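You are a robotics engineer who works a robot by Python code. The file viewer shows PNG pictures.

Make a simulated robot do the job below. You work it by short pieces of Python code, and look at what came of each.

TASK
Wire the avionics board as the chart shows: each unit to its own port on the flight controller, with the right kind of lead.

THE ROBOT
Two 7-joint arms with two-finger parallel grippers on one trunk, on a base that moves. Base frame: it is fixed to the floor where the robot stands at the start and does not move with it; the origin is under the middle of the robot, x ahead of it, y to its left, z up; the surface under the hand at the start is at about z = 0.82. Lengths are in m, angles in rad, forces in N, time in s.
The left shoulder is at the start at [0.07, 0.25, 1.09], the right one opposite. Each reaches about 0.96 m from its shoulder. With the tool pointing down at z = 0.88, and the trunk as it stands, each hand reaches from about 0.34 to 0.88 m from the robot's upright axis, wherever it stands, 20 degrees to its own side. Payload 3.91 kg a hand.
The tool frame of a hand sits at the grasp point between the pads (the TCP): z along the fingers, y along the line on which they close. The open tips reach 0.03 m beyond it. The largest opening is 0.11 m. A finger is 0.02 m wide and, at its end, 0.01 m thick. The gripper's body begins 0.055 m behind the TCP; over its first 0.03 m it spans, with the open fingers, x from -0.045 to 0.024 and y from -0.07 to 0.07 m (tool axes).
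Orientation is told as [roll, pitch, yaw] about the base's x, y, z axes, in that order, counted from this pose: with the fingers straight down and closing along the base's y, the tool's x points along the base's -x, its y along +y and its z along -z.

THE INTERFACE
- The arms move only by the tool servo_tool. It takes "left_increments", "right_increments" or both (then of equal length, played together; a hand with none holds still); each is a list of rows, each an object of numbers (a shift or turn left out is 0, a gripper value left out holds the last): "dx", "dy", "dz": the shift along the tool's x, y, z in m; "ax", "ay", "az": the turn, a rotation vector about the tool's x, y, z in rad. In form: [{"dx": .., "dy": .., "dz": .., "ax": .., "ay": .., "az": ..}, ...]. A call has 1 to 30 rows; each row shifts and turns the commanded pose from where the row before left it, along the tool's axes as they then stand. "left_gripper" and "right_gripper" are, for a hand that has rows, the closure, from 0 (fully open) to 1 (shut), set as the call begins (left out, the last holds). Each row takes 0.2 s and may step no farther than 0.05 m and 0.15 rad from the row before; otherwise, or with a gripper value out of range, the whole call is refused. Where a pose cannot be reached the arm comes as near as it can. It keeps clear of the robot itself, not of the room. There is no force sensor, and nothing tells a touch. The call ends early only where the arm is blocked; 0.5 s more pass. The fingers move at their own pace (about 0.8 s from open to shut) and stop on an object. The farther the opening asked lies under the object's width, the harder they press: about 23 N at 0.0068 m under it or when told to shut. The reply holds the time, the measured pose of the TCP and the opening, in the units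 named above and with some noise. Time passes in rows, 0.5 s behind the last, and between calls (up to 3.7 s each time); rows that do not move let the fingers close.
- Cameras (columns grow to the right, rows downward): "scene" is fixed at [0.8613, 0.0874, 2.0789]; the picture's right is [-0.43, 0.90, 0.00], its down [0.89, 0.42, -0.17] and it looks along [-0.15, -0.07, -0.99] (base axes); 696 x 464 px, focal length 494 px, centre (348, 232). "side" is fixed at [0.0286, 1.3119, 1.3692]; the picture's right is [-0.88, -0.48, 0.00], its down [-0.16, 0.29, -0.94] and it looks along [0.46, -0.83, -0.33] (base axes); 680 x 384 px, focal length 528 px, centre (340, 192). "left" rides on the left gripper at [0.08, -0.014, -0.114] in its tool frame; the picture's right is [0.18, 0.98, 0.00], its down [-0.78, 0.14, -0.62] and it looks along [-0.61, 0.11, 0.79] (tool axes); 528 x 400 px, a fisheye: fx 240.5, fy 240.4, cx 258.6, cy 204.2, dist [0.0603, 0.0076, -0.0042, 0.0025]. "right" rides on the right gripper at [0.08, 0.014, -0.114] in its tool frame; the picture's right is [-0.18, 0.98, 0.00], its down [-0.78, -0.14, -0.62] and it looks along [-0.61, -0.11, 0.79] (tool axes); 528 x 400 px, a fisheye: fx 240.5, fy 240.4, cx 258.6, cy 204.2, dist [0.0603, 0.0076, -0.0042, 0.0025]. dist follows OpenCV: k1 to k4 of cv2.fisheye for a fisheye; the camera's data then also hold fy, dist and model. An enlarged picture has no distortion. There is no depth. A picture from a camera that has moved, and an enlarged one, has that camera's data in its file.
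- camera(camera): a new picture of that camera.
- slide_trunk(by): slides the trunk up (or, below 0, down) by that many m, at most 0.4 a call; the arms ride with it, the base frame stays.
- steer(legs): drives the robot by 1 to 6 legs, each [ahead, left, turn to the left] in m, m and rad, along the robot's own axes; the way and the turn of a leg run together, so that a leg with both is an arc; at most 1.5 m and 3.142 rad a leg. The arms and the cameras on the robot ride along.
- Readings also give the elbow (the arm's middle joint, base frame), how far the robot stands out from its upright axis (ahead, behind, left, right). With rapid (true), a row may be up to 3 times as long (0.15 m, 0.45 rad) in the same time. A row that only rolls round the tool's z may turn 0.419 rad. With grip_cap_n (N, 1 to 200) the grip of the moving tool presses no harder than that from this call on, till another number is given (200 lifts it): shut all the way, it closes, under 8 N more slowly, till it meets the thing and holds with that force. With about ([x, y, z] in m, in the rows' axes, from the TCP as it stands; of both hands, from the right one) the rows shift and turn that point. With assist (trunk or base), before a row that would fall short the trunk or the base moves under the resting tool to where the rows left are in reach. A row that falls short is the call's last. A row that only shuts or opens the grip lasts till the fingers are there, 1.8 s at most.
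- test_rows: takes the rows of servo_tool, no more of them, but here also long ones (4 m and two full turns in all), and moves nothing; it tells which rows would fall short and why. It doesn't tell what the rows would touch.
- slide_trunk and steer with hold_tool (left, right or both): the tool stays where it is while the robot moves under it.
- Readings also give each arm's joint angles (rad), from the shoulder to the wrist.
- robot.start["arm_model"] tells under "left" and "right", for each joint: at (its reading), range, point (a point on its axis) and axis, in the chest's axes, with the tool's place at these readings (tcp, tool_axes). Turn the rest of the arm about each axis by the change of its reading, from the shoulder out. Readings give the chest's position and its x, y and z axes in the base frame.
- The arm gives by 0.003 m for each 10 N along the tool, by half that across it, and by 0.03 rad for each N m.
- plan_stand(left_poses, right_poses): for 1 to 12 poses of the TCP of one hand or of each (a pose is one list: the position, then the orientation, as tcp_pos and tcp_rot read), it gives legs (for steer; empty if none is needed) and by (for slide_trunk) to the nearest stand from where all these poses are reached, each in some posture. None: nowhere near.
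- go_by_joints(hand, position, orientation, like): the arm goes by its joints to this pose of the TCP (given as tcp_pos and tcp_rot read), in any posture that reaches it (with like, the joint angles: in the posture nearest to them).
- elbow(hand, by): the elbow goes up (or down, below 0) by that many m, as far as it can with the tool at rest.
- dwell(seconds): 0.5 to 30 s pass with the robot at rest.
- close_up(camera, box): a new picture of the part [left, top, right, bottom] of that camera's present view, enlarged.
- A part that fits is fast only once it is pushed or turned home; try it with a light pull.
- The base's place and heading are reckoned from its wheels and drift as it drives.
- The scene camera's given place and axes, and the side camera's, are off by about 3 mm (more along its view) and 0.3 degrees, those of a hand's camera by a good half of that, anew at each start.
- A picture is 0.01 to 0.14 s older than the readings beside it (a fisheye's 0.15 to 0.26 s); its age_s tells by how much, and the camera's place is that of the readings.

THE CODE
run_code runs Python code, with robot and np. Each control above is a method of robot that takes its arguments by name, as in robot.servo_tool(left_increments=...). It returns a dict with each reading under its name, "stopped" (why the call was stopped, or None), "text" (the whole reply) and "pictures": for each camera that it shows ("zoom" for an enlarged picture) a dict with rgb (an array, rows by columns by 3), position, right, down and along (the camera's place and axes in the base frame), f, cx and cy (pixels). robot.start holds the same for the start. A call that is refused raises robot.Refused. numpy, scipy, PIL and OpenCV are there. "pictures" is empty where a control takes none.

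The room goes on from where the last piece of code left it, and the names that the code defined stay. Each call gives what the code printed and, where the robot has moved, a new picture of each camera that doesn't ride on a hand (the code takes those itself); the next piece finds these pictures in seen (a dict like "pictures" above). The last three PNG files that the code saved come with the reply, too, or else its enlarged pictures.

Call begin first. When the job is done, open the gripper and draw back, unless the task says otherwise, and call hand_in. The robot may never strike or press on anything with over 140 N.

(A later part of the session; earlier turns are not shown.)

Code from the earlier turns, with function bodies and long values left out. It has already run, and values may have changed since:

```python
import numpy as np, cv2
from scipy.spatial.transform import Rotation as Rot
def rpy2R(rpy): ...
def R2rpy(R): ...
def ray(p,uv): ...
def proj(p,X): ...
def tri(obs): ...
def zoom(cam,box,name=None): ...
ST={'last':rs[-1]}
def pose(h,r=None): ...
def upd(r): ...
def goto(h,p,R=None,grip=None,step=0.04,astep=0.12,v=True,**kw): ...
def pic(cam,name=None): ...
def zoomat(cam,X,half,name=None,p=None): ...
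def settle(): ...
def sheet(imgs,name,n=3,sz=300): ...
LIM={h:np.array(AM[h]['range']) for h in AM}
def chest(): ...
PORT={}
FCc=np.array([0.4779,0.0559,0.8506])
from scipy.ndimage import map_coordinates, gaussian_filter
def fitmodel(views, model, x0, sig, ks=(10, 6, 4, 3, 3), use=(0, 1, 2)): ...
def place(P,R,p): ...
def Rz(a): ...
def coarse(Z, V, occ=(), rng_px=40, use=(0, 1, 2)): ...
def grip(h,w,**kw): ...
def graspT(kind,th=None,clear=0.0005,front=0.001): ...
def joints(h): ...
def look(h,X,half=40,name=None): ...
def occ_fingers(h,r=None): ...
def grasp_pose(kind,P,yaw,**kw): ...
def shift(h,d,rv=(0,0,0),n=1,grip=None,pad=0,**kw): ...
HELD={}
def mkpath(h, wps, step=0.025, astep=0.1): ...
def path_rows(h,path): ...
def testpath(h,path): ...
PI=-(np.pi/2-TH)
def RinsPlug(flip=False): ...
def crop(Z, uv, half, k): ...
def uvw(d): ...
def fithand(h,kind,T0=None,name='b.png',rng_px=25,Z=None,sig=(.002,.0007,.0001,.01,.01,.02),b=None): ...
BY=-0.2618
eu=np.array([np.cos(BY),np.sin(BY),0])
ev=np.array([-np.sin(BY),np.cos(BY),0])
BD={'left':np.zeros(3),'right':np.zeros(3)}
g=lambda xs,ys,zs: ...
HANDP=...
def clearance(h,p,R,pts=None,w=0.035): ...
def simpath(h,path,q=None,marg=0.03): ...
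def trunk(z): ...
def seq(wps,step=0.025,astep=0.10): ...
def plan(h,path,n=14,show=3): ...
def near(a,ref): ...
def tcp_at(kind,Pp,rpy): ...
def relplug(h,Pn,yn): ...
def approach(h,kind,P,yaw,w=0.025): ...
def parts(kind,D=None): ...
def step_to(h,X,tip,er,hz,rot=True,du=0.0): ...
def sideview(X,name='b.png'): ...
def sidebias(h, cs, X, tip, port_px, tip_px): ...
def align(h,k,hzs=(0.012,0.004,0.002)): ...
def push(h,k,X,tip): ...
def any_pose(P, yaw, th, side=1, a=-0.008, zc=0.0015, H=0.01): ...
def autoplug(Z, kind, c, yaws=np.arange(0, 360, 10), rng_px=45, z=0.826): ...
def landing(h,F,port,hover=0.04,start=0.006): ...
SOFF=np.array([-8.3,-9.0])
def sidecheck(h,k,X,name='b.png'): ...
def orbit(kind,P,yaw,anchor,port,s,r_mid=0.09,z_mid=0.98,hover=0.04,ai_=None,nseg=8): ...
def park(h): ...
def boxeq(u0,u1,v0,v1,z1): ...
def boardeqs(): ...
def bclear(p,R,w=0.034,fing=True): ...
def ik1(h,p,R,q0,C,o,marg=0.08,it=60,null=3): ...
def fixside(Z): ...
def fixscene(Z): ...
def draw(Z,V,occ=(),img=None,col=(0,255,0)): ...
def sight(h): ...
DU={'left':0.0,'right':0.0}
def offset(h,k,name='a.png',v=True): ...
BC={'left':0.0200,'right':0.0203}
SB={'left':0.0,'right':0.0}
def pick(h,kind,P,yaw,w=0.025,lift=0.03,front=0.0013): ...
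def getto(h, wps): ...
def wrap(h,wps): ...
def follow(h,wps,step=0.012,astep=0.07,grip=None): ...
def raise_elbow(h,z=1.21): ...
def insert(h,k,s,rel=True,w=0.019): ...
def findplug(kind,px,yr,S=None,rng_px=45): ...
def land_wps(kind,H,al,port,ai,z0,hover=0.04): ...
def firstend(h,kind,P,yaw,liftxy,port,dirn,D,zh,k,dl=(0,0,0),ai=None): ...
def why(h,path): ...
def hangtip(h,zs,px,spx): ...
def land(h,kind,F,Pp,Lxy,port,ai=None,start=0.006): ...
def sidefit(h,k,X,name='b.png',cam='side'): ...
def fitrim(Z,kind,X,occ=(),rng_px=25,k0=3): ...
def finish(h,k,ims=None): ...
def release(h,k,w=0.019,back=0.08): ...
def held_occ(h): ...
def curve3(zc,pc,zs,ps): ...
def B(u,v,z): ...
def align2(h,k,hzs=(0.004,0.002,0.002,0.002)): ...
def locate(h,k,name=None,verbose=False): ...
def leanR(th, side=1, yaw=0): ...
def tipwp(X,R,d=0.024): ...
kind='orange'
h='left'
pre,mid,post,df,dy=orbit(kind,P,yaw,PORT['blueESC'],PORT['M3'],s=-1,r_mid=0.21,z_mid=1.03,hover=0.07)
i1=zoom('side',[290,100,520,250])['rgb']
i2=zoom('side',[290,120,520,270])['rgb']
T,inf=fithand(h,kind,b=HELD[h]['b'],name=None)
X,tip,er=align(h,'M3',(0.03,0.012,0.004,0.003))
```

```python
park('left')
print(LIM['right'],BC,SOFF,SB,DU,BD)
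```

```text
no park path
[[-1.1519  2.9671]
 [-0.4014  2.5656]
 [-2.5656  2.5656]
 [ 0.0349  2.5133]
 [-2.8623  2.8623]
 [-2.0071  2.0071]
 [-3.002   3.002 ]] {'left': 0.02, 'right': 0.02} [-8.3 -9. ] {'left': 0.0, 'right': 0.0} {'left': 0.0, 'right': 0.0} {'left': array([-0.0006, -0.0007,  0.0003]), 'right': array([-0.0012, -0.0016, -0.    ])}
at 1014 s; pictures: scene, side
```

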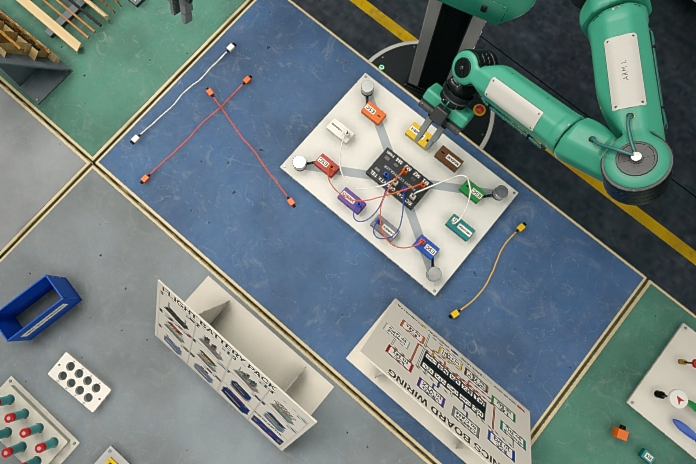

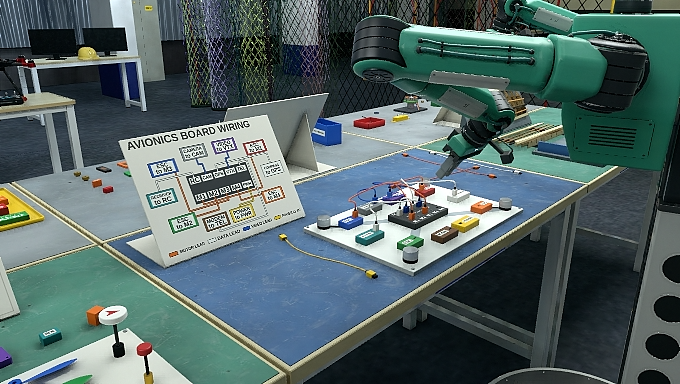

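```python
trunk(1.36); park('left')
S=pic('scene')
P,yaw=findplug('orange',(210,91),(-150,-100),S)
print(HANDP.min(0),HANDP.max(0),len(HANDP))
pt,Rt=grasp_pose('orange',P,yaw); print(R2rpy(Rt),bclear(pt,Rt))
```

```text
chest [0.0034, -0.0025, 1.3565] [0.3972 0.0763 0.9899] [ 0.4482 -0.4719  1.1967]
no park path
orange [ 0.4681 -0.5142  0.826 ] -120
[-0.045 -0.066 -0.15 ] [ 0.102  0.066 -0.05 ] 54
[-0.      0.9599  1.0472] 0.1163
at 1016 s; pictures: scene, side, a.png
```

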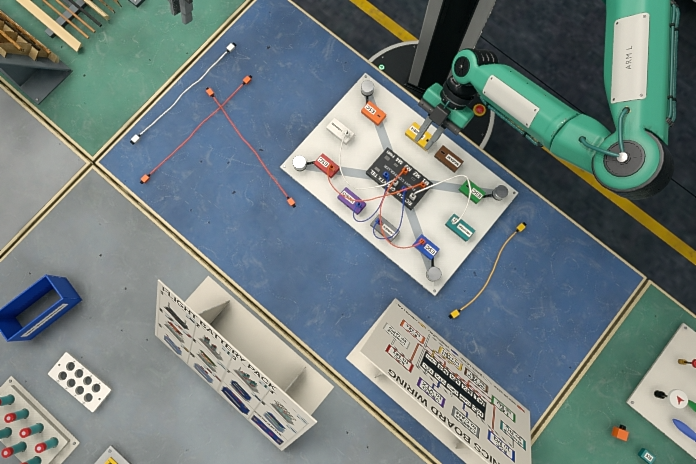

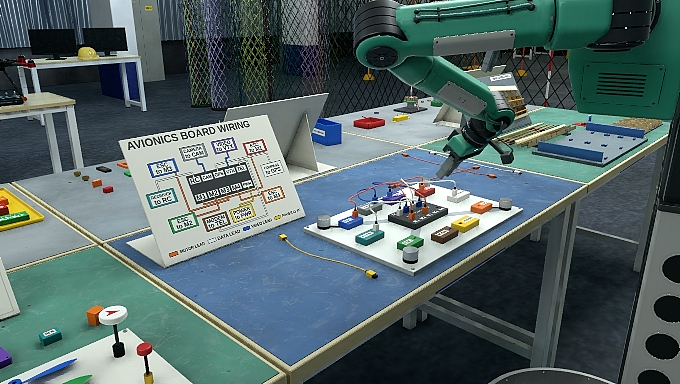

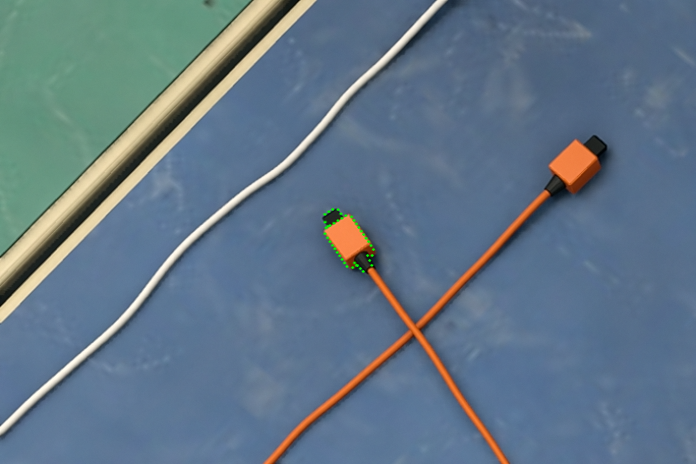

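```python
p,R=pose('left'); a=R2rpy(R); print(joints('left'))
print(testpath('left',mkpath('left',[(np.r_[p[:2],1.08],a),(np.array([0.45,0.47,1.2]),(0,-0.3,BY))])))
```

```text
[ 1.506  0.414 -2.293  2.351 -2.806  1.347 -1.089]
left hand would fall short: row 6, 7, 8, 9, 10, 11, 12, 13, 14 (row 6: joint 4 at its end (1 is at the shoulder); short by 0.021 m and 0.017 rad; another posture of the arm reaches the last pose; with assist the robot looks for a place from which the rows are in reach)
at 1016 s; pictures: scene, side
```

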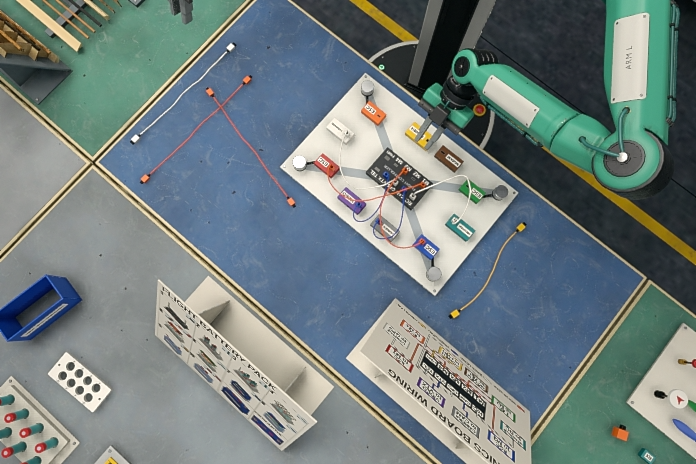

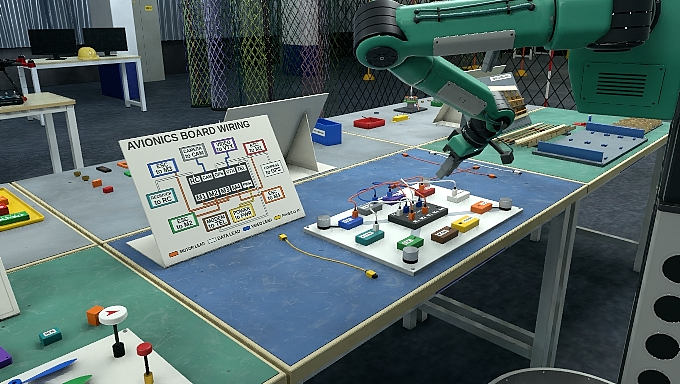

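```python
AI=np.array([0,PI,BY])
def W(kind,Pp,a=AI): a=np.array(a,float); return (tcp_at(kind,Pp,a),a)
def armcloud(h,p,R,pts):
    P=[HANDP@R.T+p, g((-.011,.011),(-.025,.025),(.03,0,-.04))@R.T+p]; rad=[np.full(len(HANDP),0.004),np.full(len(P[1]),0.002)]
    t=np.linspace(0,1,8)[:,None]
    P.append(pts[5]+(pts[3]-pts[5])*t); rad.append(np.linspace(0.055,0.075,8))
    P.append(pts[5]+(p-R[:,2]*0.10-pts[5])*t); rad.append(np.full(8,0.05))
    P.append(pts[1]+(pts[3]-pts[1])*t); rad.append(np.full(8,0.075))
    return np.vstack(P),np.concatenate(rad)
def gap2(a,b): return (np.linalg.norm(a[0][:,None]-b[0][None],axis=2)-a[1][:,None]-b[1][None]).min()
def pair(wl,wr,step=0.012,astep=0.07):
    # lists of equal length, first entry = start
    L=[];Rr=[]
    for (pl0,al0),(pl1,al1),(pr0,ar0),(pr1,ar1) in zip(wl[:-1],wl[1:],wr[:-1],wr[1:]):
        n=max(1,int(np.ceil(max(np.linalg.norm(pl1-pl0)/step,np.linalg.norm(pr1-pr0)/step,np.linalg.norm(al1-al0)/astep,np.linalg.norm(ar1-ar0)/astep))))
        for t in np.arange(1,n+1)/n:
            L.append((pl0+(pl1-pl0)*t,rpy2R(al0+(al1-al0)*t))); Rr.append((pr0+(pr1-pr0)*t,rpy2R(ar0+(ar1-ar0)*t)))
    return L,Rr
def sim2(L,Rr,ql=None,qr=None,kind='orange'):
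    C,o=chest(); q={'left':joints('left') if ql is None else ql,'right':joints('right') if qr is None else qr}; G=[];D=[];M={'left':9,'right':9}; Rg,tg=graspT(kind)
    for i,(l,r) in enumerate(zip(L,Rr)):
        cl={};tops=[]
        for h,(p,R) in (('left',l),('right',r)):
            q1,pts=ik1(h,p,R,q[h],C,o,marg=0.03,it=40)
            if q1 is None: return dict(ok=False,hand=h,at='%d/%d'%(i,len(L)),q=np.round(q[h],2),p=p)
            q[h]=q1; cl[h]=armcloud(h,p,R,pts); M[h]=min(M[h],np.minimum(q1-LIM[h][:,0],LIM[h][:,1]-q1).min())
            tops.append(p+R@Rg.T@(np.array([-0.025,0,0])-tg))
        G.append(gap2(cl['left'],cl['right'])); D.append(np.linalg.norm(tops[0]-tops[1]))
    return dict(ok=True,gap=round(min(G),3),gap_at='%d/%d'%(int(np.argmin(G)),len(G)),span=np.round(D[::max(1,len(D)//8)]+[D[-1]],3),margin={k:round(v,2) for k,v in M.items()},ql=np.round(q['left'],2),qr=np.round(q['right'],2))
def cur(h): p,R=pose(h); return (p,R2rpy(R))
def follow2(wl,wr,step=0.01,astep=0.06,go=True,kind='orange'):
    L,Rr=pair([cur('left')]+wrap('left',wl),[cur('right')]+wrap('right',wr),step,astep)
    s=sim2(L,Rr,kind=kind); print(s); assert s['ok'] and s['gap']>0.012
    if not go: return
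    rl,rr=path_rows('left',L),path_rows('right',Rr); assert len(rl)==len(rr)
    for i in range(0,len(rl),30):
        r=upd(robot.servo_tool(left_increments=rl[i:i+30],right_increments=rr[i:i+30]))
        if r['stopped']: break
    for h,pp in (('left',L),('right',Rr)): print(h,pose(h)[0],np.round((pose(h)[0]-pp[-1][0])*1000,1),np.round(joints(h),2))
kind='orange'; g_=PORT['greenESC']
HA=np.array([0.53,0.02,1.335]); HB=HA+[0.03,-0.02,-0.309]
aR=AI+[0,0,0.6]
pt,Rt=grasp_pose(kind,P,yaw); ap=R2rpy(Rt)
preR=[(pt+[0.03,0.03,0.3],ap*[1,0.6,1]),(pt+[0,0,0.035],ap),(pt,ap),(pt+[0,0,0.03],ap)]
midR=[(np.array([0.55,-0.38,1.05]),ap*[1,0.5,1]),(np.array([0.63,-0.2,1.27]),np.array([0,-0.1,0.7])),W(kind,HA,aR)]
waitR=W(kind,B(-10,-35,120),aR)
postR=[W(kind,B(30,-90,330),aR),waitR,W(kind,PORT['M2']+[0,0,0.1]),W(kind,PORT['M2'])]
resR=plan('right',seq(preR+midR+postR))
if not resR: why('right',seq(preR+midR+postR))
wlL=[W(kind,HB+[-0.02,0.25,0.05]),W(kind,HB-0.07*eu),W(kind,HB),W(kind,B(-60,110,150)),W(kind,B(-125,148,70)),W(kind,g_+[0,0,0.02]),W(kind,g_)]
resL=plan('left',seq(wlL))
if not resL: why('left',seq(wlL))
```

```text
start [ 1.97  0.99 -2.24  1.79  1.53 -1.75 -0.32] {'ok': True, 'margin': np.float64(0.17), 'elbow': np.float64(1.18), 'clear': np.float64(0.245), 'q': array([ 1.14, -0.07, -2.04,  1.62,  0.58, -1.56,  2.24])}
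start [ 1.69  1.06 -1.86  1.79  1.4  -1.93 -0.34] {'ok': True, 'margin': np.float64(0.12), 'elbow': np.float64(1.18), 'clear': np.float64(0.245), 'q': array([ 1.14, -0.07, -2.04,  1.62,  0.58, -1.56,  2.24])}
start [ 1.48  1.15 -1.77  2.28  0.81 -1.03  1.09] {'ok': True, 'margin': np.float64(0.08), 'elbow': np.float64(1.22), 'clear': np.float64(0.23), 'q': array([ 0.96,  1.01, -1.97,  2.18, -0.01, -0.98,  1.57])}
start [ 1.11  1.15 -1.35  2.28  0.81 -1.15  0.96] {'ok': True, 'margin': np.float64(0.08), 'elbow': np.float64(1.19), 'clear': np.float64(0.23), 'q': array([ 0.79,  1.03, -1.77,  2.18,  0.01, -0.98,  1.45])}
start [ 2.    1.01 -2.39  2.28  0.77 -0.82  1.35] {'ok': True, 'margin': np.float64(0.08), 'elbow': np.float64(1.22), 'clear': np.float64(0.23), 'q': array([ 0.96,  1.01, -1.97,  2.18, -0.01, -0.98,  1.57])}
at 1016 s; pictures: none, as the robot has not moved
```

```python
ql=simpath('left',seq(wlL[:3]),resL[0][1])['q']; qr=simpath('right',seq(preR+midR),resR[0][1])['q']
wl=[W(kind,HB),W(kind,B(-10,90,165)),W(kind,B(-60,130,140)),W(kind,B(-125,148,70)),W(kind,g_+[0,0,0.02]),W(kind,g_)]
wr=[W(kind,HA,aR),W(kind,B(40,-70,380),aR),W(kind,B(10,-60,270),aR),W(kind,B(-10,-40,150),aR),W(kind,B(-10,-35,125),aR),W(kind,B(-10,-35,125),aR)]
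print(uvw(HA-FCc),sim2(*pair(wl,wr),ql,qr))
follow('left',[W(kind,np.array([0.50,0.14,1.03]))],0.02)
getto('left',wlL)
print(joints('left'))
h='right'; getto(h,preR+midR+postR)
P,yaw,inf=approach(h,kind,P,yaw)
```

```text
[ 59.62 -21.19 484.4 ] {'ok': True, 'gap': np.float64(0.079), 'gap_at': '2/42', 'span': array([0.304, 0.276, 0.267, 0.264, 0.247, 0.238, 0.234, 0.233, 0.232, 0.237]), 'margin': {'left': np.float64(0.1), 'right': np.float64(0.2)}, 'ql': array([ 0.96,  1.01, -1.97,  2.18, -0.01, -0.98,  1.57]), 'qr': array([ 1.37,  0.31, -1.99,  2.14,  0.51, -1.36,  1.76])}
left at [0.4775 0.1461 1.0626] err mm [-1.8  0.5  1. ] rot err [ 0.004 -0.004 -0.005] q [ 1.71  0.73 -2.19  2.34 -2.57  1.11 -1.44] w 0.0191
start [ 1.68  1.13 -1.99  2.28  0.82 -0.98  1.16] {'ok': True, 'margin': np.float64(0.08), 'elbow': np.float64(1.22), 'clear': np.float64(0.23), 'q': array([ 0.97,  1.01, -1.97,  2.19, -0.  , -0.99,  1.57])}
left joints [ 1.58  1.15 -1.89  2.29  0.8  -1.    1.13] err mm [ 0.   1.2 -0.2] elbow [0.252, 0.6053, 1.3545]
[ 1.583  1.148 -1.888  2.292  0.803 -1.005  1.134]
start [ 1.8   1.05 -2.01  1.79  1.45 -1.86 -0.34] {'ok': True, 'margin': np.float64(0.17), 'elbow': np.float64(1.18), 'clear': np.float64(0.245), 'q': array([ 1.14, -0.06, -2.04,  1.62,  0.58, -1.56,  2.25])}
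right joints [ 1.78  1.06 -1.96  1.81  1.43 -1.89 -0.33] err mm [-0.5 -0.6 -0.1] elbow [0.2756, -0.5895, 1.3905]
hover [ 0.4675 -0.5136  0.8275] -2.068 {'n': 140, 'inl': 0.82, 'med': 0.41, 'tilt': [-0.0, 0.001]}
at 1031 s; pictures: scene, side, a.png
```

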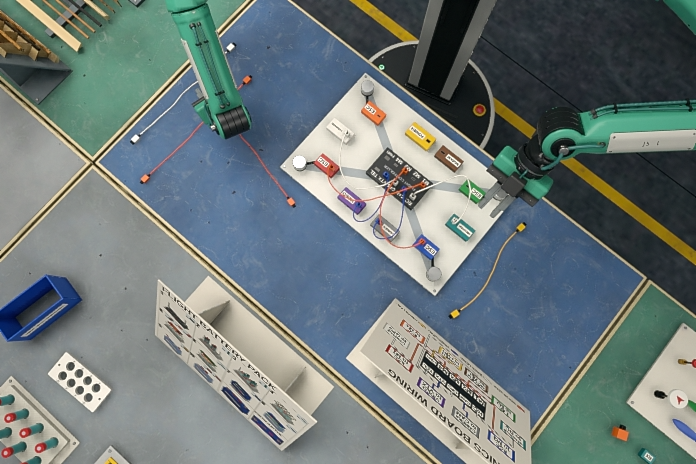

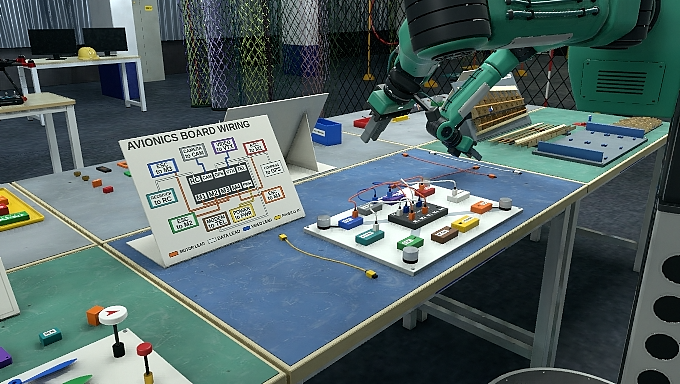

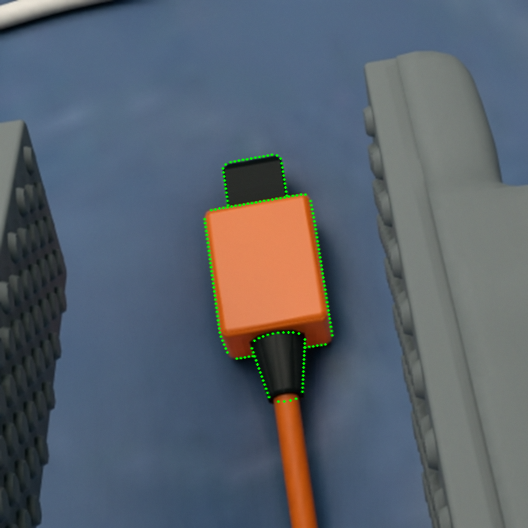

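```python
P,yaw=pick(h,kind,P,yaw,front=0.0011)
midR=[(np.array([0.56,-0.38,1.06]),ap*[1,0.5,1]),(np.array([0.645,-0.19,1.25]),np.array([0,-0.1,0.7])),(np.array([0.64,-0.18,1.37]),np.array([0,-0.45,0.45])),W(kind,HA,aR)]
follow(h,midR[:3]); follow(h,midR[3:],0.006); upd(robot.dwell(seconds=6))
zs=zoomat('side',HB,30,'c.png')
```

```text
low [ 0.4678 -0.5134  0.8267] -2.068 {'n': 157, 'inl': 0.71, 'med': 0.39, 'tilt': [-0.0, 0.001]}
  tcp in plug [-32.11   0.05  22.08] a at contact depth -31.16 0.71
  tcp in plug [-31.8    0.68  20.26] a at contact depth -31.75 0.72
  tcp in plug [-31.86  -0.55  18.97] a at contact depth -32.44 0.73
  tcp in plug [-31.86  -0.56  18.99] a at contact depth -32.43 0.72
width 0.013
in hand {'n': 95, 'inl': 0.86, 'med': 0.41, 'tcp_in_plug': [-31.63, -0.24, 20.13], 'rot': [-0.0, -0.01, 0.02]} 0.013
free-range fit [-30.96, -0.1, 18.88]
right at [ 0.6415 -0.1816  1.3687] err mm [ 1.5 -1.6 -1.3] rot err [ 0.    -0.002 -0.003] q [ 1.81  0.76 -1.41  1.75  1.56 -1.48  0.57] w 0.0129
right at [0.5076 0.0144 1.3694] err mm [-2.2  1.5  2.8] rot err [-0.003 -0.002 -0.003] q [ 1.91  0.41 -1.43  2.05  1.37 -1.52  1.34] w 0.0129
at 1066 s; pictures: scene, side, a.png, b.png, c.png
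```

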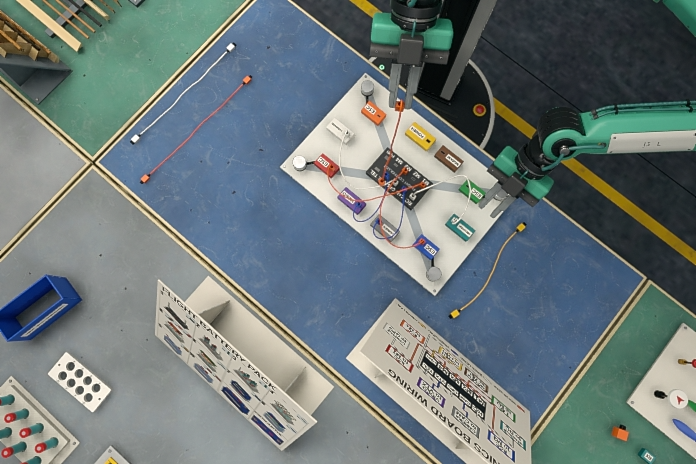

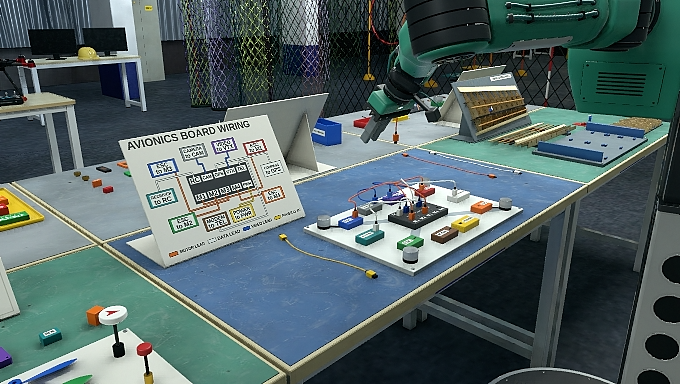

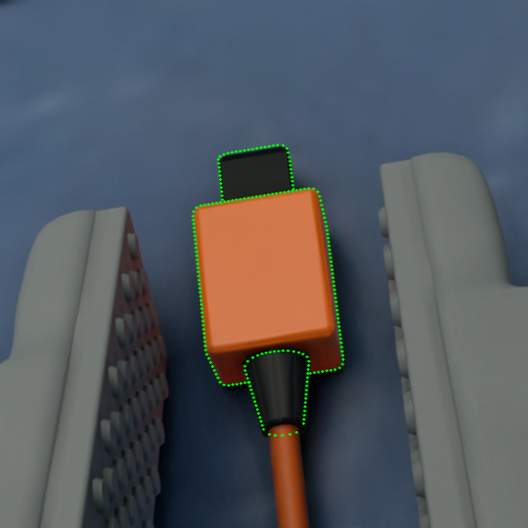

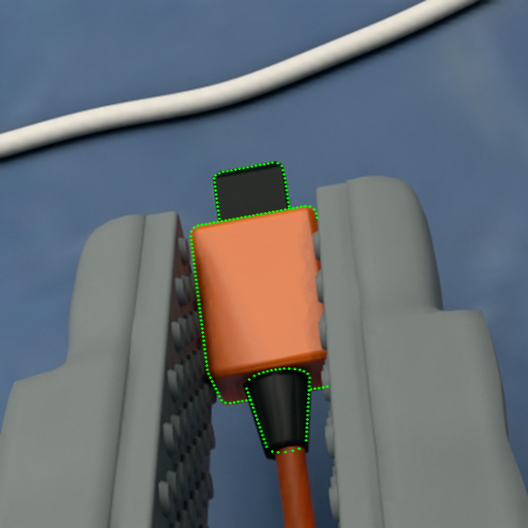

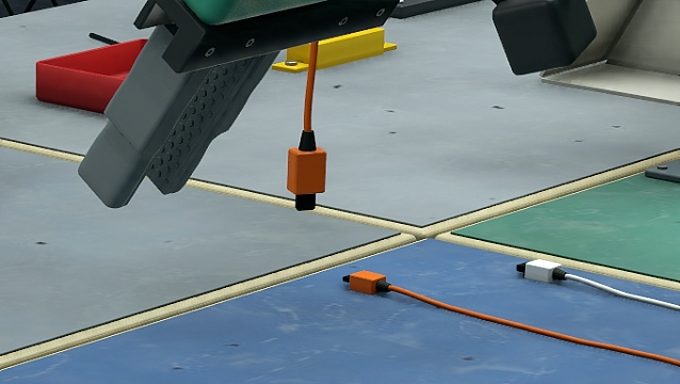

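```python
zc=zoomat('scene',HB,30)
from scipy import ndimage as ndi
def blob(Z,X,kind,r=5):
    a=Z['rgb'].astype(float); R_,G_,B_=a[...,0],a[...,1],a[...,2]
    m=(R_>1.55*G_)&(G_>1.15*B_)&(R_>60) if kind=='orange' else (R_>1.9*B_+10)&(G_>0.62*R_)&(R_>60)
    m=ndi.binary_opening(m,np.ones((2*r+1,2*r+1))); lab,n=ndi.label(m); c=np.array(ndi.center_of_mass(m,lab,range(1,n+1)))[:,::-1]
    return c[np.argmin(np.linalg.norm(c-proj(Z,X),axis=1))]
us=blob(zs,HB+[0,0,0.009],kind); o_,d_=ray(fixside(zs),us); 
Xg=o_+d_*((HB-o_)@d_); print(us,Xg)
follow2([W(kind,Xg-0.085*eu+[0,0.1,0.02]),W(kind,Xg-0.085*eu+[0,0,-0.0])],[cur('right'),cur('right')],go=False)
follow('left',[W(kind,Xg-0.085*eu+[0,0.1,0.02]),W(kind,Xg-0.085*eu)],0.015,grip=1-0.04/0.11); settle()
L=look('left',Xg,60,'a.png'); zs=zoomat('side',Xg,25,'b.png')
```

```text
[306.0726 171.3554] [0.5708 0.0032 1.0308]
{'ok': True, 'gap': np.float64(0.127), 'gap_at': '24/25', 'span': array([0.345, 0.332, 0.322, 0.314, 0.309, 0.305, 0.304, 0.306, 0.309, 0.309]), 'margin': {'left': np.float64(0.15), 'right': np.float64(0.47)}, 'ql': array([ 1.38,  0.47, -1.83,  2.23,  0.6 , -1.42,  1.64]), 'qr': array([ 2.01,  0.42, -1.55,  2.05,  1.42, -1.41,  1.35])}
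left at [0.4678 0.0298 1.0622] err mm [-0.2 -1.  -0.2] rot err [0.004 0.005 0.003] q [ 1.37  0.48 -1.82  2.23  0.6  -1.44  1.64] w 0.0401
at 1071 s; pictures: scene, side, a.png, b.png
```

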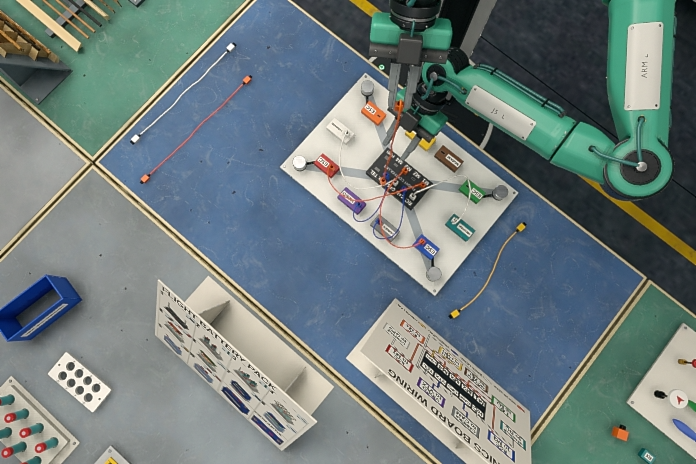

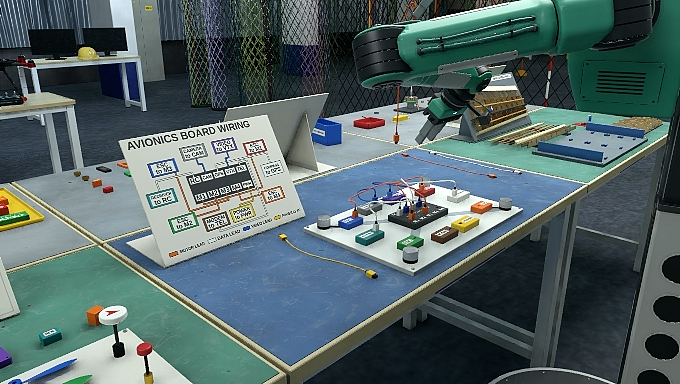

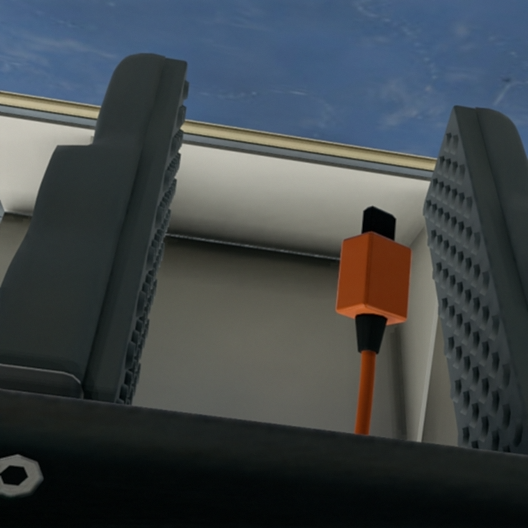

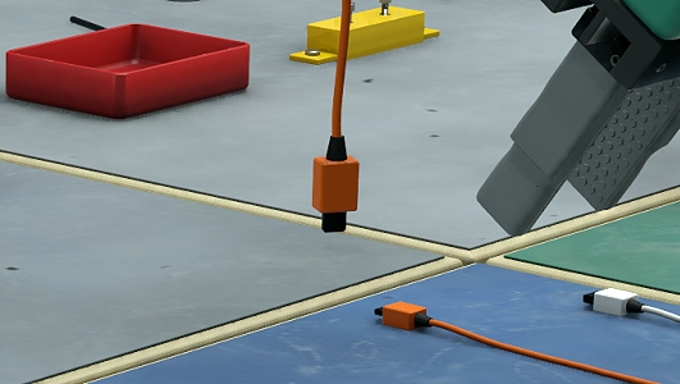

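```python
def Rhang(psi): return Rz(psi)@RinsPlug()
SO={'d':np.zeros(3)}
def fithang(h,kind,Pg,Rg0=None,name='a.png',side=True):
    c=np.array(Pg)+[0,0,0.009]; Z=look(h,c,42); zs=fixside(zoomat('side',c,25)); PT=parts(kind); occ=occ_fingers(h)
    if Rg0 is None:
        c,e=tri([(Z,blob(Z,c,kind)),(zs,blob(zs,c,kind))]); Pg=c-[0,0,0.009]; Z=look(h,c,36)
    cs=crop(zs,proj(zs,c),55,5); cs.pop('_f',None); cs['_f']=gaussian_filter(np.sqrt(cs['rgb'].astype(np.float32)+4),(1.2,1.2,0))*2.5
    best=None
    for R0 in ([Rhang(np.radians(a)) for a in (-65,-35,-10,10,35,65,90)] if Rg0 is None else [Rg0]):
        sh,sc=coarse(Z,place(PT,R0,Pg),occ,30); o,d=ray(Z,proj(Z,Pg)+sh); P1=o+d*((Pg-o)@d)
        sh2,sc2=coarse(cs,place(PT,R0,P1+SO['d']),occ,45); o2,d2=ray(cs,proj(cs,P1+SO['d'])+sh2); D0=o2+d2*((P1-o2)@d2)-P1
        def RR(x): return Rot.from_rotvec(x[3:6]).as_matrix()@R0
        def model(x,i): return place(PT,RR(x),P1+(x[:3] if i==0 else D0+x[6]*np.array(cs['right'])+x[7]*np.array(cs['down'])))
        x,inf=fitmodel([(Z,occ),(cs,occ)][:1+side],model,np.zeros(8),[.003,.003,.003,.12,.12,.25,.002,.002],ks=(10,7,5,4,3,3))
        if best is None or inf['inl']>best[1]['inl']: best=(x,inf,RR(x),P1+x[:3],D0+x[6]*np.array(cs['right'])+x[7]*np.array(cs['down'])-x[:3],model(x,0),model(x,1))
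    x,inf,Rn,Pn,D,V0,V1=best
    if Rn[:,2]@eu>0: Rn=Rn@np.diag([1,-1,-1])
    if name: sheet([draw(Z,V0,occ),draw(cs,V1,occ)],name,2,480)
    rv=Rot.from_matrix(Rn@RinsPlug().T).as_rotvec()
    print('hanging at',Pn,'turn about u,v,z',np.round([rv@eu,rv@ev,rv[2]],3),'side view offset mm (right,down)',np.round([D@cs['right']*1e3,D@cs['down']*1e3],1),inf)
    return Pn,Rn
Pb,Rb=fithang('left',kind,Xg+0.025*ev-[0,0,0.009])
```

```text
hanging at [0.558  0.0308 1.0282] turn about u,v,z [-0.008 -0.013 -0.641] side view offset mm (right,down) [ 0.4 -0.5] {'n': 422, 'inl': 0.79, 'med': 0.79}
at 1071 s; pictures: a.png
```

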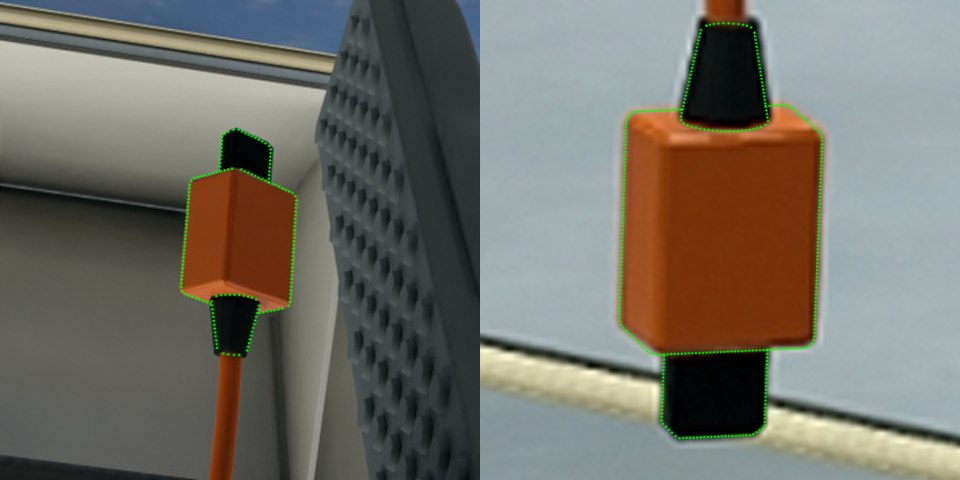

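```python
def airpose(kind,Pb,Rb,back=0.0,front=0.0015,b=0.0195):
    Rg,tg=graspT(kind,front=front); tg=tg.copy(); tg[2]=b+back
    return Pb+Rb@tg,Rb@Rg
def inplug(h,Pb,Rb):
    p,R=pose(h); Rg,_=graspT('orange'); return np.round(Rb.T@(p-Pb)*1000,2),np.round(Rot.from_matrix(Rb.T@R@Rg.T).as_rotvec(),3)
h='left'
p,R=airpose(kind,Pb,Rb,0.07); p2,R2=airpose(kind,Pb,Rb,0.025)
wl=[(p,R2rpy(R)),(p2,R2rpy(R2))]
follow2(wl,[cur('right')]*2,go=False); follow(h,wl,0.012); settle()
Pb,Rb=fithang(h,kind,Pb,Rb); print(inplug(h,Pb,Rb))
p,R=airpose(kind,Pb,Rb,0.0); goto(h,p,R,grip=1-0.03/0.11,step=0.008); settle()
Pb,Rb=fithang(h,kind,Pb,Rb,'b.png'); print(inplug(h,Pb,Rb))
```

```text
{'ok': True, 'gap': np.float64(0.118), 'gap_at': '15/16', 'span': array([0.309, 0.309, 0.31 , 0.312, 0.314, 0.316, 0.313, 0.311, 0.31 ]), 'margin': {'left': np.float64(0.28), 'right': np.float64(0.46)}, 'ql': array([ 1.54,  0.7 , -1.96,  2.07,  0.89, -0.72,  0.78]), 'qr': array([ 2.01,  0.42, -1.55,  2.05,  1.42, -1.41,  1.35])}
left at [0.5307 0.0659 1.0587] err mm [ 0.5 -0.3 -0.9] rot err [-0.    -0.002 -0.   ] q [ 1.56  0.69 -1.99  2.08  0.87 -0.7   0.82] w 0.0401
hanging at [0.5591 0.0304 1.028 ] turn about u,v,z [-0.005 -0.008 -0.6  ] side view offset mm (right,down) [ 1.1 -0.4] {'n': 375, 'inl': 0.76, 'med': 0.82}
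(array([-31.43,  -1.45,  45.65]), array([0.042, 0.009, 0.   ]))
left at [0.5461 0.0454 1.0607] err mm [-0.1 -0.   0.8] rot err [-0.004  0.003 -0.003] w 0.0304
hanging at [0.5602 0.029  1.0279] turn about u,v,z [-0.005 -0.003 -0.607] side view offset mm (right,down) [1.7 0. ] {'n': 435, 'inl': 0.66, 'med': 1.01}
(array([-32.9 ,   0.53,  21.91]), array([-0.003,  0.006,  0.003]))
at 1077 s; pictures: scene, side, a.png, b.png
```

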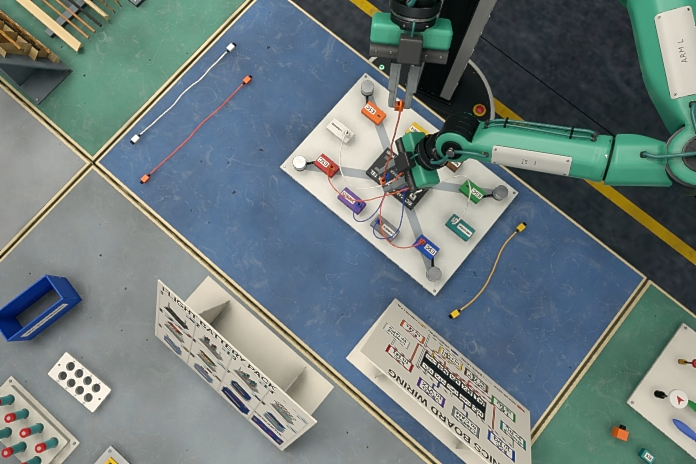

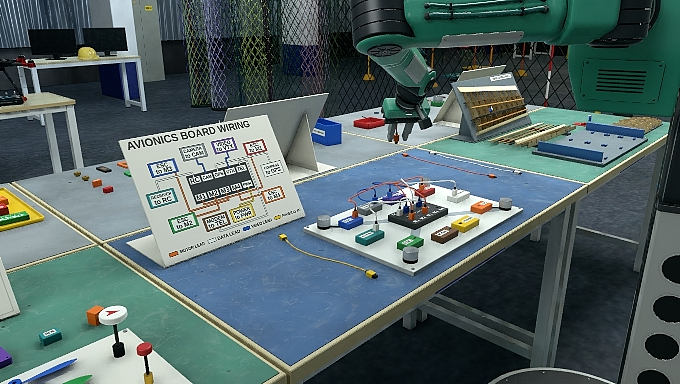

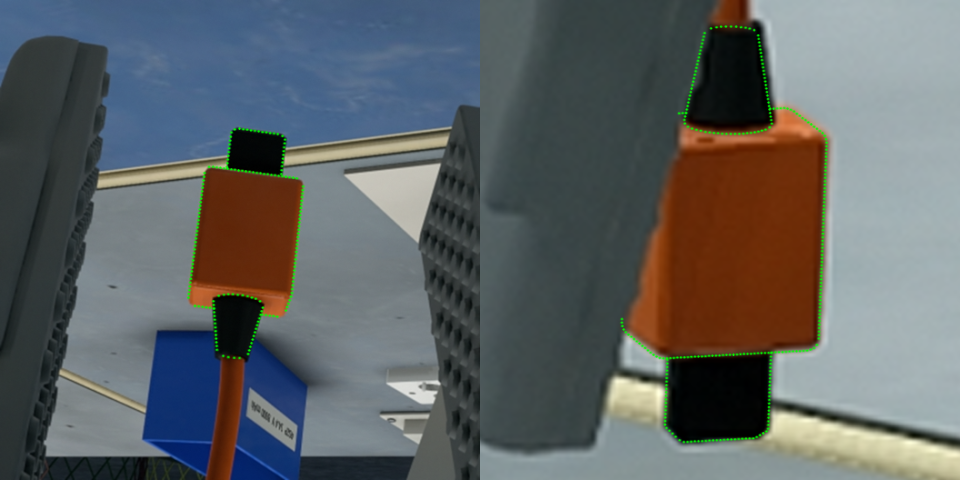

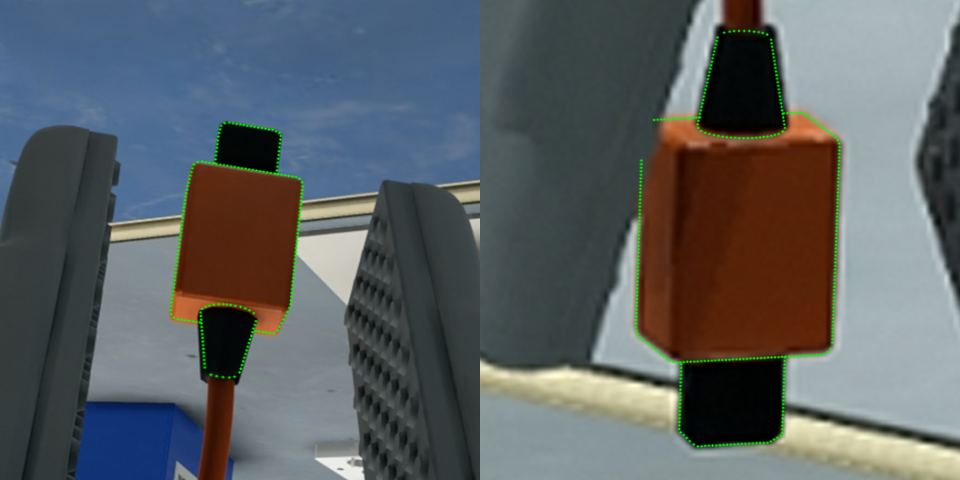

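```python
p,R=airpose(kind,Pb,Rb,0.0,front=0.0015,b=0.020); shift(h,p-pose(h)[0],pad=2)
Pb,Rb=fithang(h,kind,Pb,Rb,None); print(inplug(h,Pb,Rb))
r=grip(h,0); print(r['left_width']); settle()
Pb,Rb=fithang(h,kind,Pb,Rb,'a.png'); t,rv=inplug(h,Pb,Rb); print(t,rv)
T,inf=fithand(h,kind,b=t[2]*1e-3,name='b.png',sig=(.002,.0007,.002,.01,.03,.02)); print(inf)
HELD[h]=dict(kind=kind,T=T,b=inf['tcp_in_plug'][2]*1e-3)
```

```text
hanging at [0.5587 0.0289 1.0272] turn about u,v,z [-0.006 -0.007 -0.601] side view offset mm (right,down) [ 0.4 -1. ] {'n': 441, 'inl': 0.75, 'med': 0.94}
(array([-31.59,  -0.5 ,  18.67]), array([0.004, 0.002, 0.003]))
0.0129
hanging at [0.5578 0.0308 1.0283] turn about u,v,z [-0.013 -0.007 -0.562] side view offset mm (right,down) [-0.2 -0.6] {'n': 236, 'inl': 0.78, 'med': 0.7}
[-30.73  -0.66  16.46] [ 0.041 -0.    -0.004]
{'n': 99, 'inl': 0.86, 'med': 0.43, 'tcp_in_plug': [-31.05, -0.18, 17.0], 'rot': [-0.004, -0.004, -0.008]}
at 1078 s; pictures: scene, side, a.png, b.png
```

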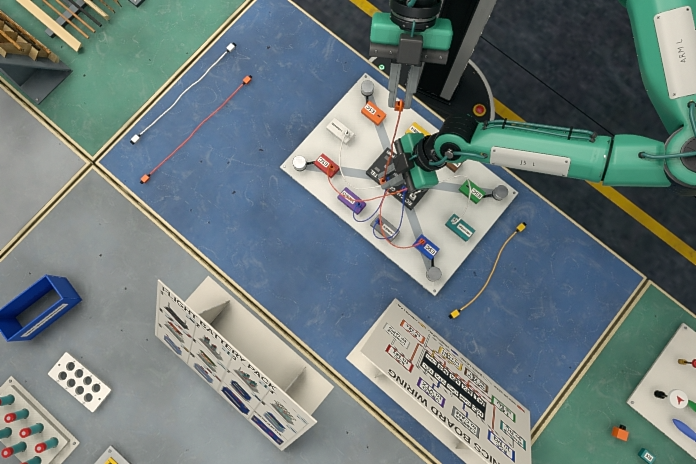

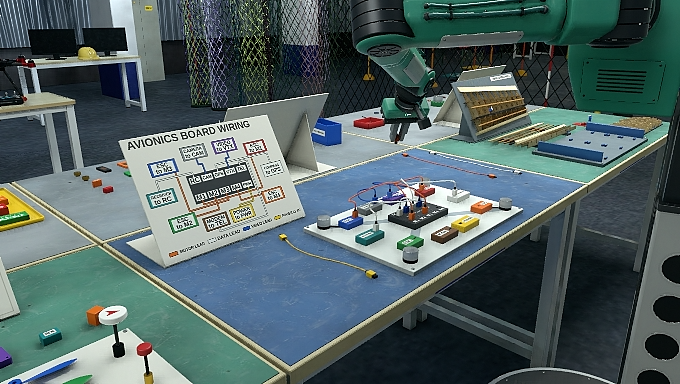

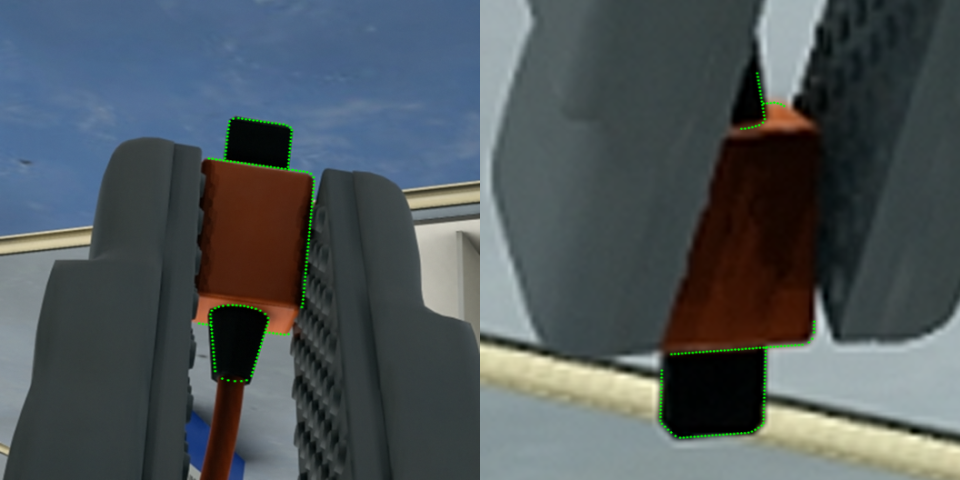

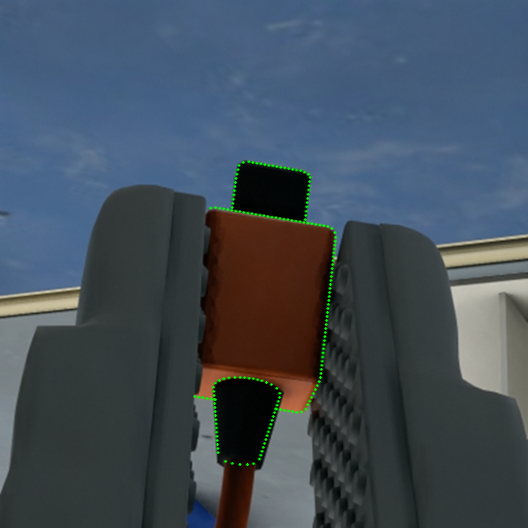

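```python
grip(h,0.019); shift(h,Rb@np.array([-0.0014,0,0.0015]),pad=2); upd(robot.dwell(seconds=3))
for i in range(4):
    Pb,Rb=fithang(h,kind,Pb,Rb,None); print(inplug(h,Pb,Rb)); upd(robot.dwell(seconds=0.8))
```

```text
hanging at [0.554  0.0335 1.0277] turn about u,v,z [-0.046 -0.012 -0.751] side view offset mm (right,down) [-3.8 -1.4] {'n': 343, 'inl': 0.51, 'med': 0.96}
(array([-31.64,   1.35,  13.34]), array([-0.149, -0.011, -0.042]))
hanging at [0.5556 0.0319 1.0261] turn about u,v,z [-0.041  0.063 -0.891] side view offset mm (right,down) [ 1.3 -2.2] {'n': 367, 'inl': 0.43, 'med': 1.1}
(array([-31.99,   5.01,  17.42]), array([-0.29 ,  0.057, -0.06 ]))
hanging at [0.5548 0.0327 1.027 ] turn about u,v,z [-0.051 -0.013 -0.721] side view offset mm (right,down) [-3.6 -1.7] {'n': 319, 'inl': 0.52, 'med': 1.02}
(array([-32.44,   1.38,  14.41]), array([-0.119, -0.015, -0.045]))
hanging at [0.5557 0.0317 1.026 ] turn about u,v,z [-0.042  0.063 -0.884] side view offset mm (right,down) [ 1.4 -2.3] {'n': 364, 'inl': 0.43, 'med': 1.15}
(array([-32.08,   4.97,  17.64]), array([-0.281,  0.057, -0.06 ]))
at 1086 s; pictures: scene, side, 2105_zoom.png, 2108_zoom.png, 2110_zoom.png
```

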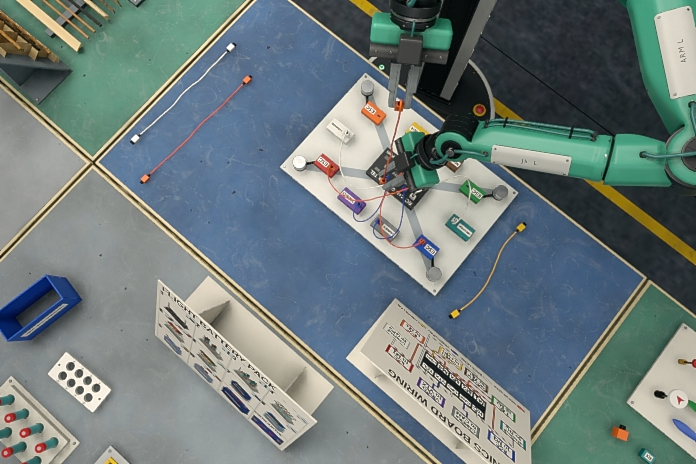

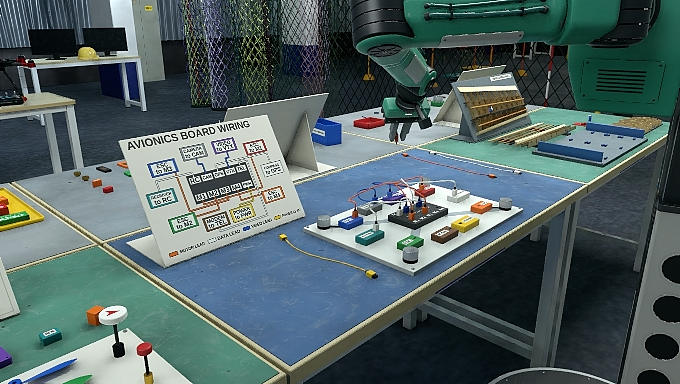

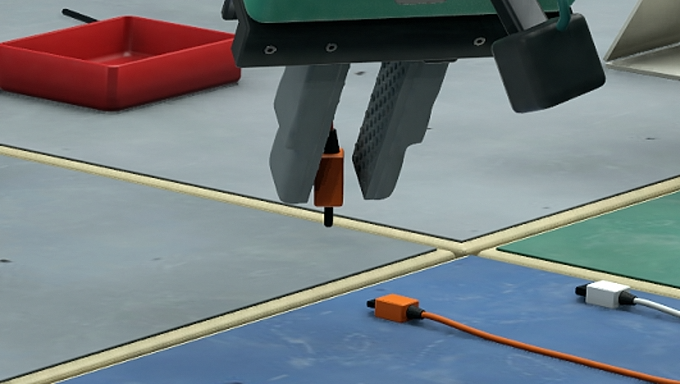

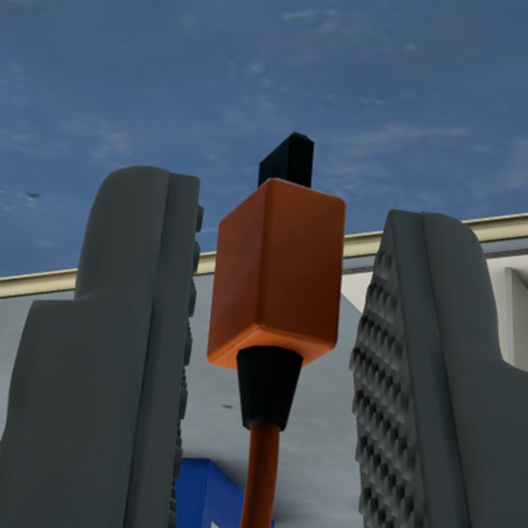

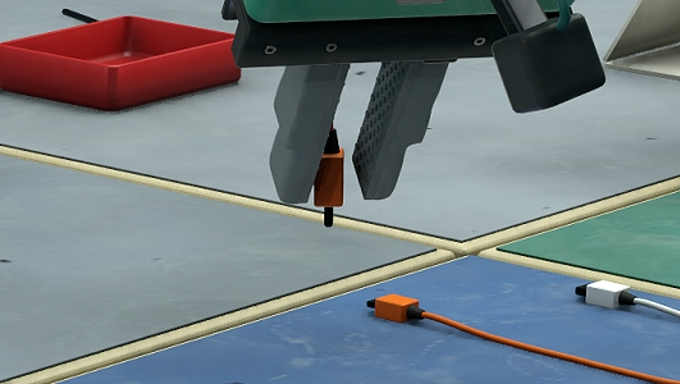

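```python
p,R=pose(h); bdir=Rz(-0.6)@(-eu)
shift(h,[0,0,0],grip=1-0.04/0.11,pad=2); shift(h,bdir*0.06,n=6,pad=1)
Xg=np.array([0.556,0.031,1.027])
follow('left',[W(kind,Xg-0.09*eu)],0.012)
aR=AI+[0,0,0.15]
follow('right',[W(kind,HA,aR)],0.004,0.025); upd(robot.dwell(seconds=6))
Pb,Rb=fithang(h,kind,Xg+[0,-0.012,0])
```

```text
left at [0.4485 0.0595 1.0581] err mm [ 0.2 -0.3 -0.5] rot err [-0.001  0.003  0.001] q [ 1.35  0.56 -1.83  2.32  0.55 -1.45  1.64] w 0.0398
right at [0.5075 0.022  1.3646] err mm [-1.2 -0.4 -2. ] rot err [0.    0.003 0.005] q [ 1.96  0.26 -1.5   1.97  1.39 -1.73  1.78] w 0.0129
hanging at [0.5585 0.0213 1.0228] turn about u,v,z [-0.01   0.024  0.207] side view offset mm (right,down) [-0.4 -1.4] {'n': 388, 'inl': 0.81, 'med': 0.65}
at 1101 s; pictures: scene, side, a.png
```

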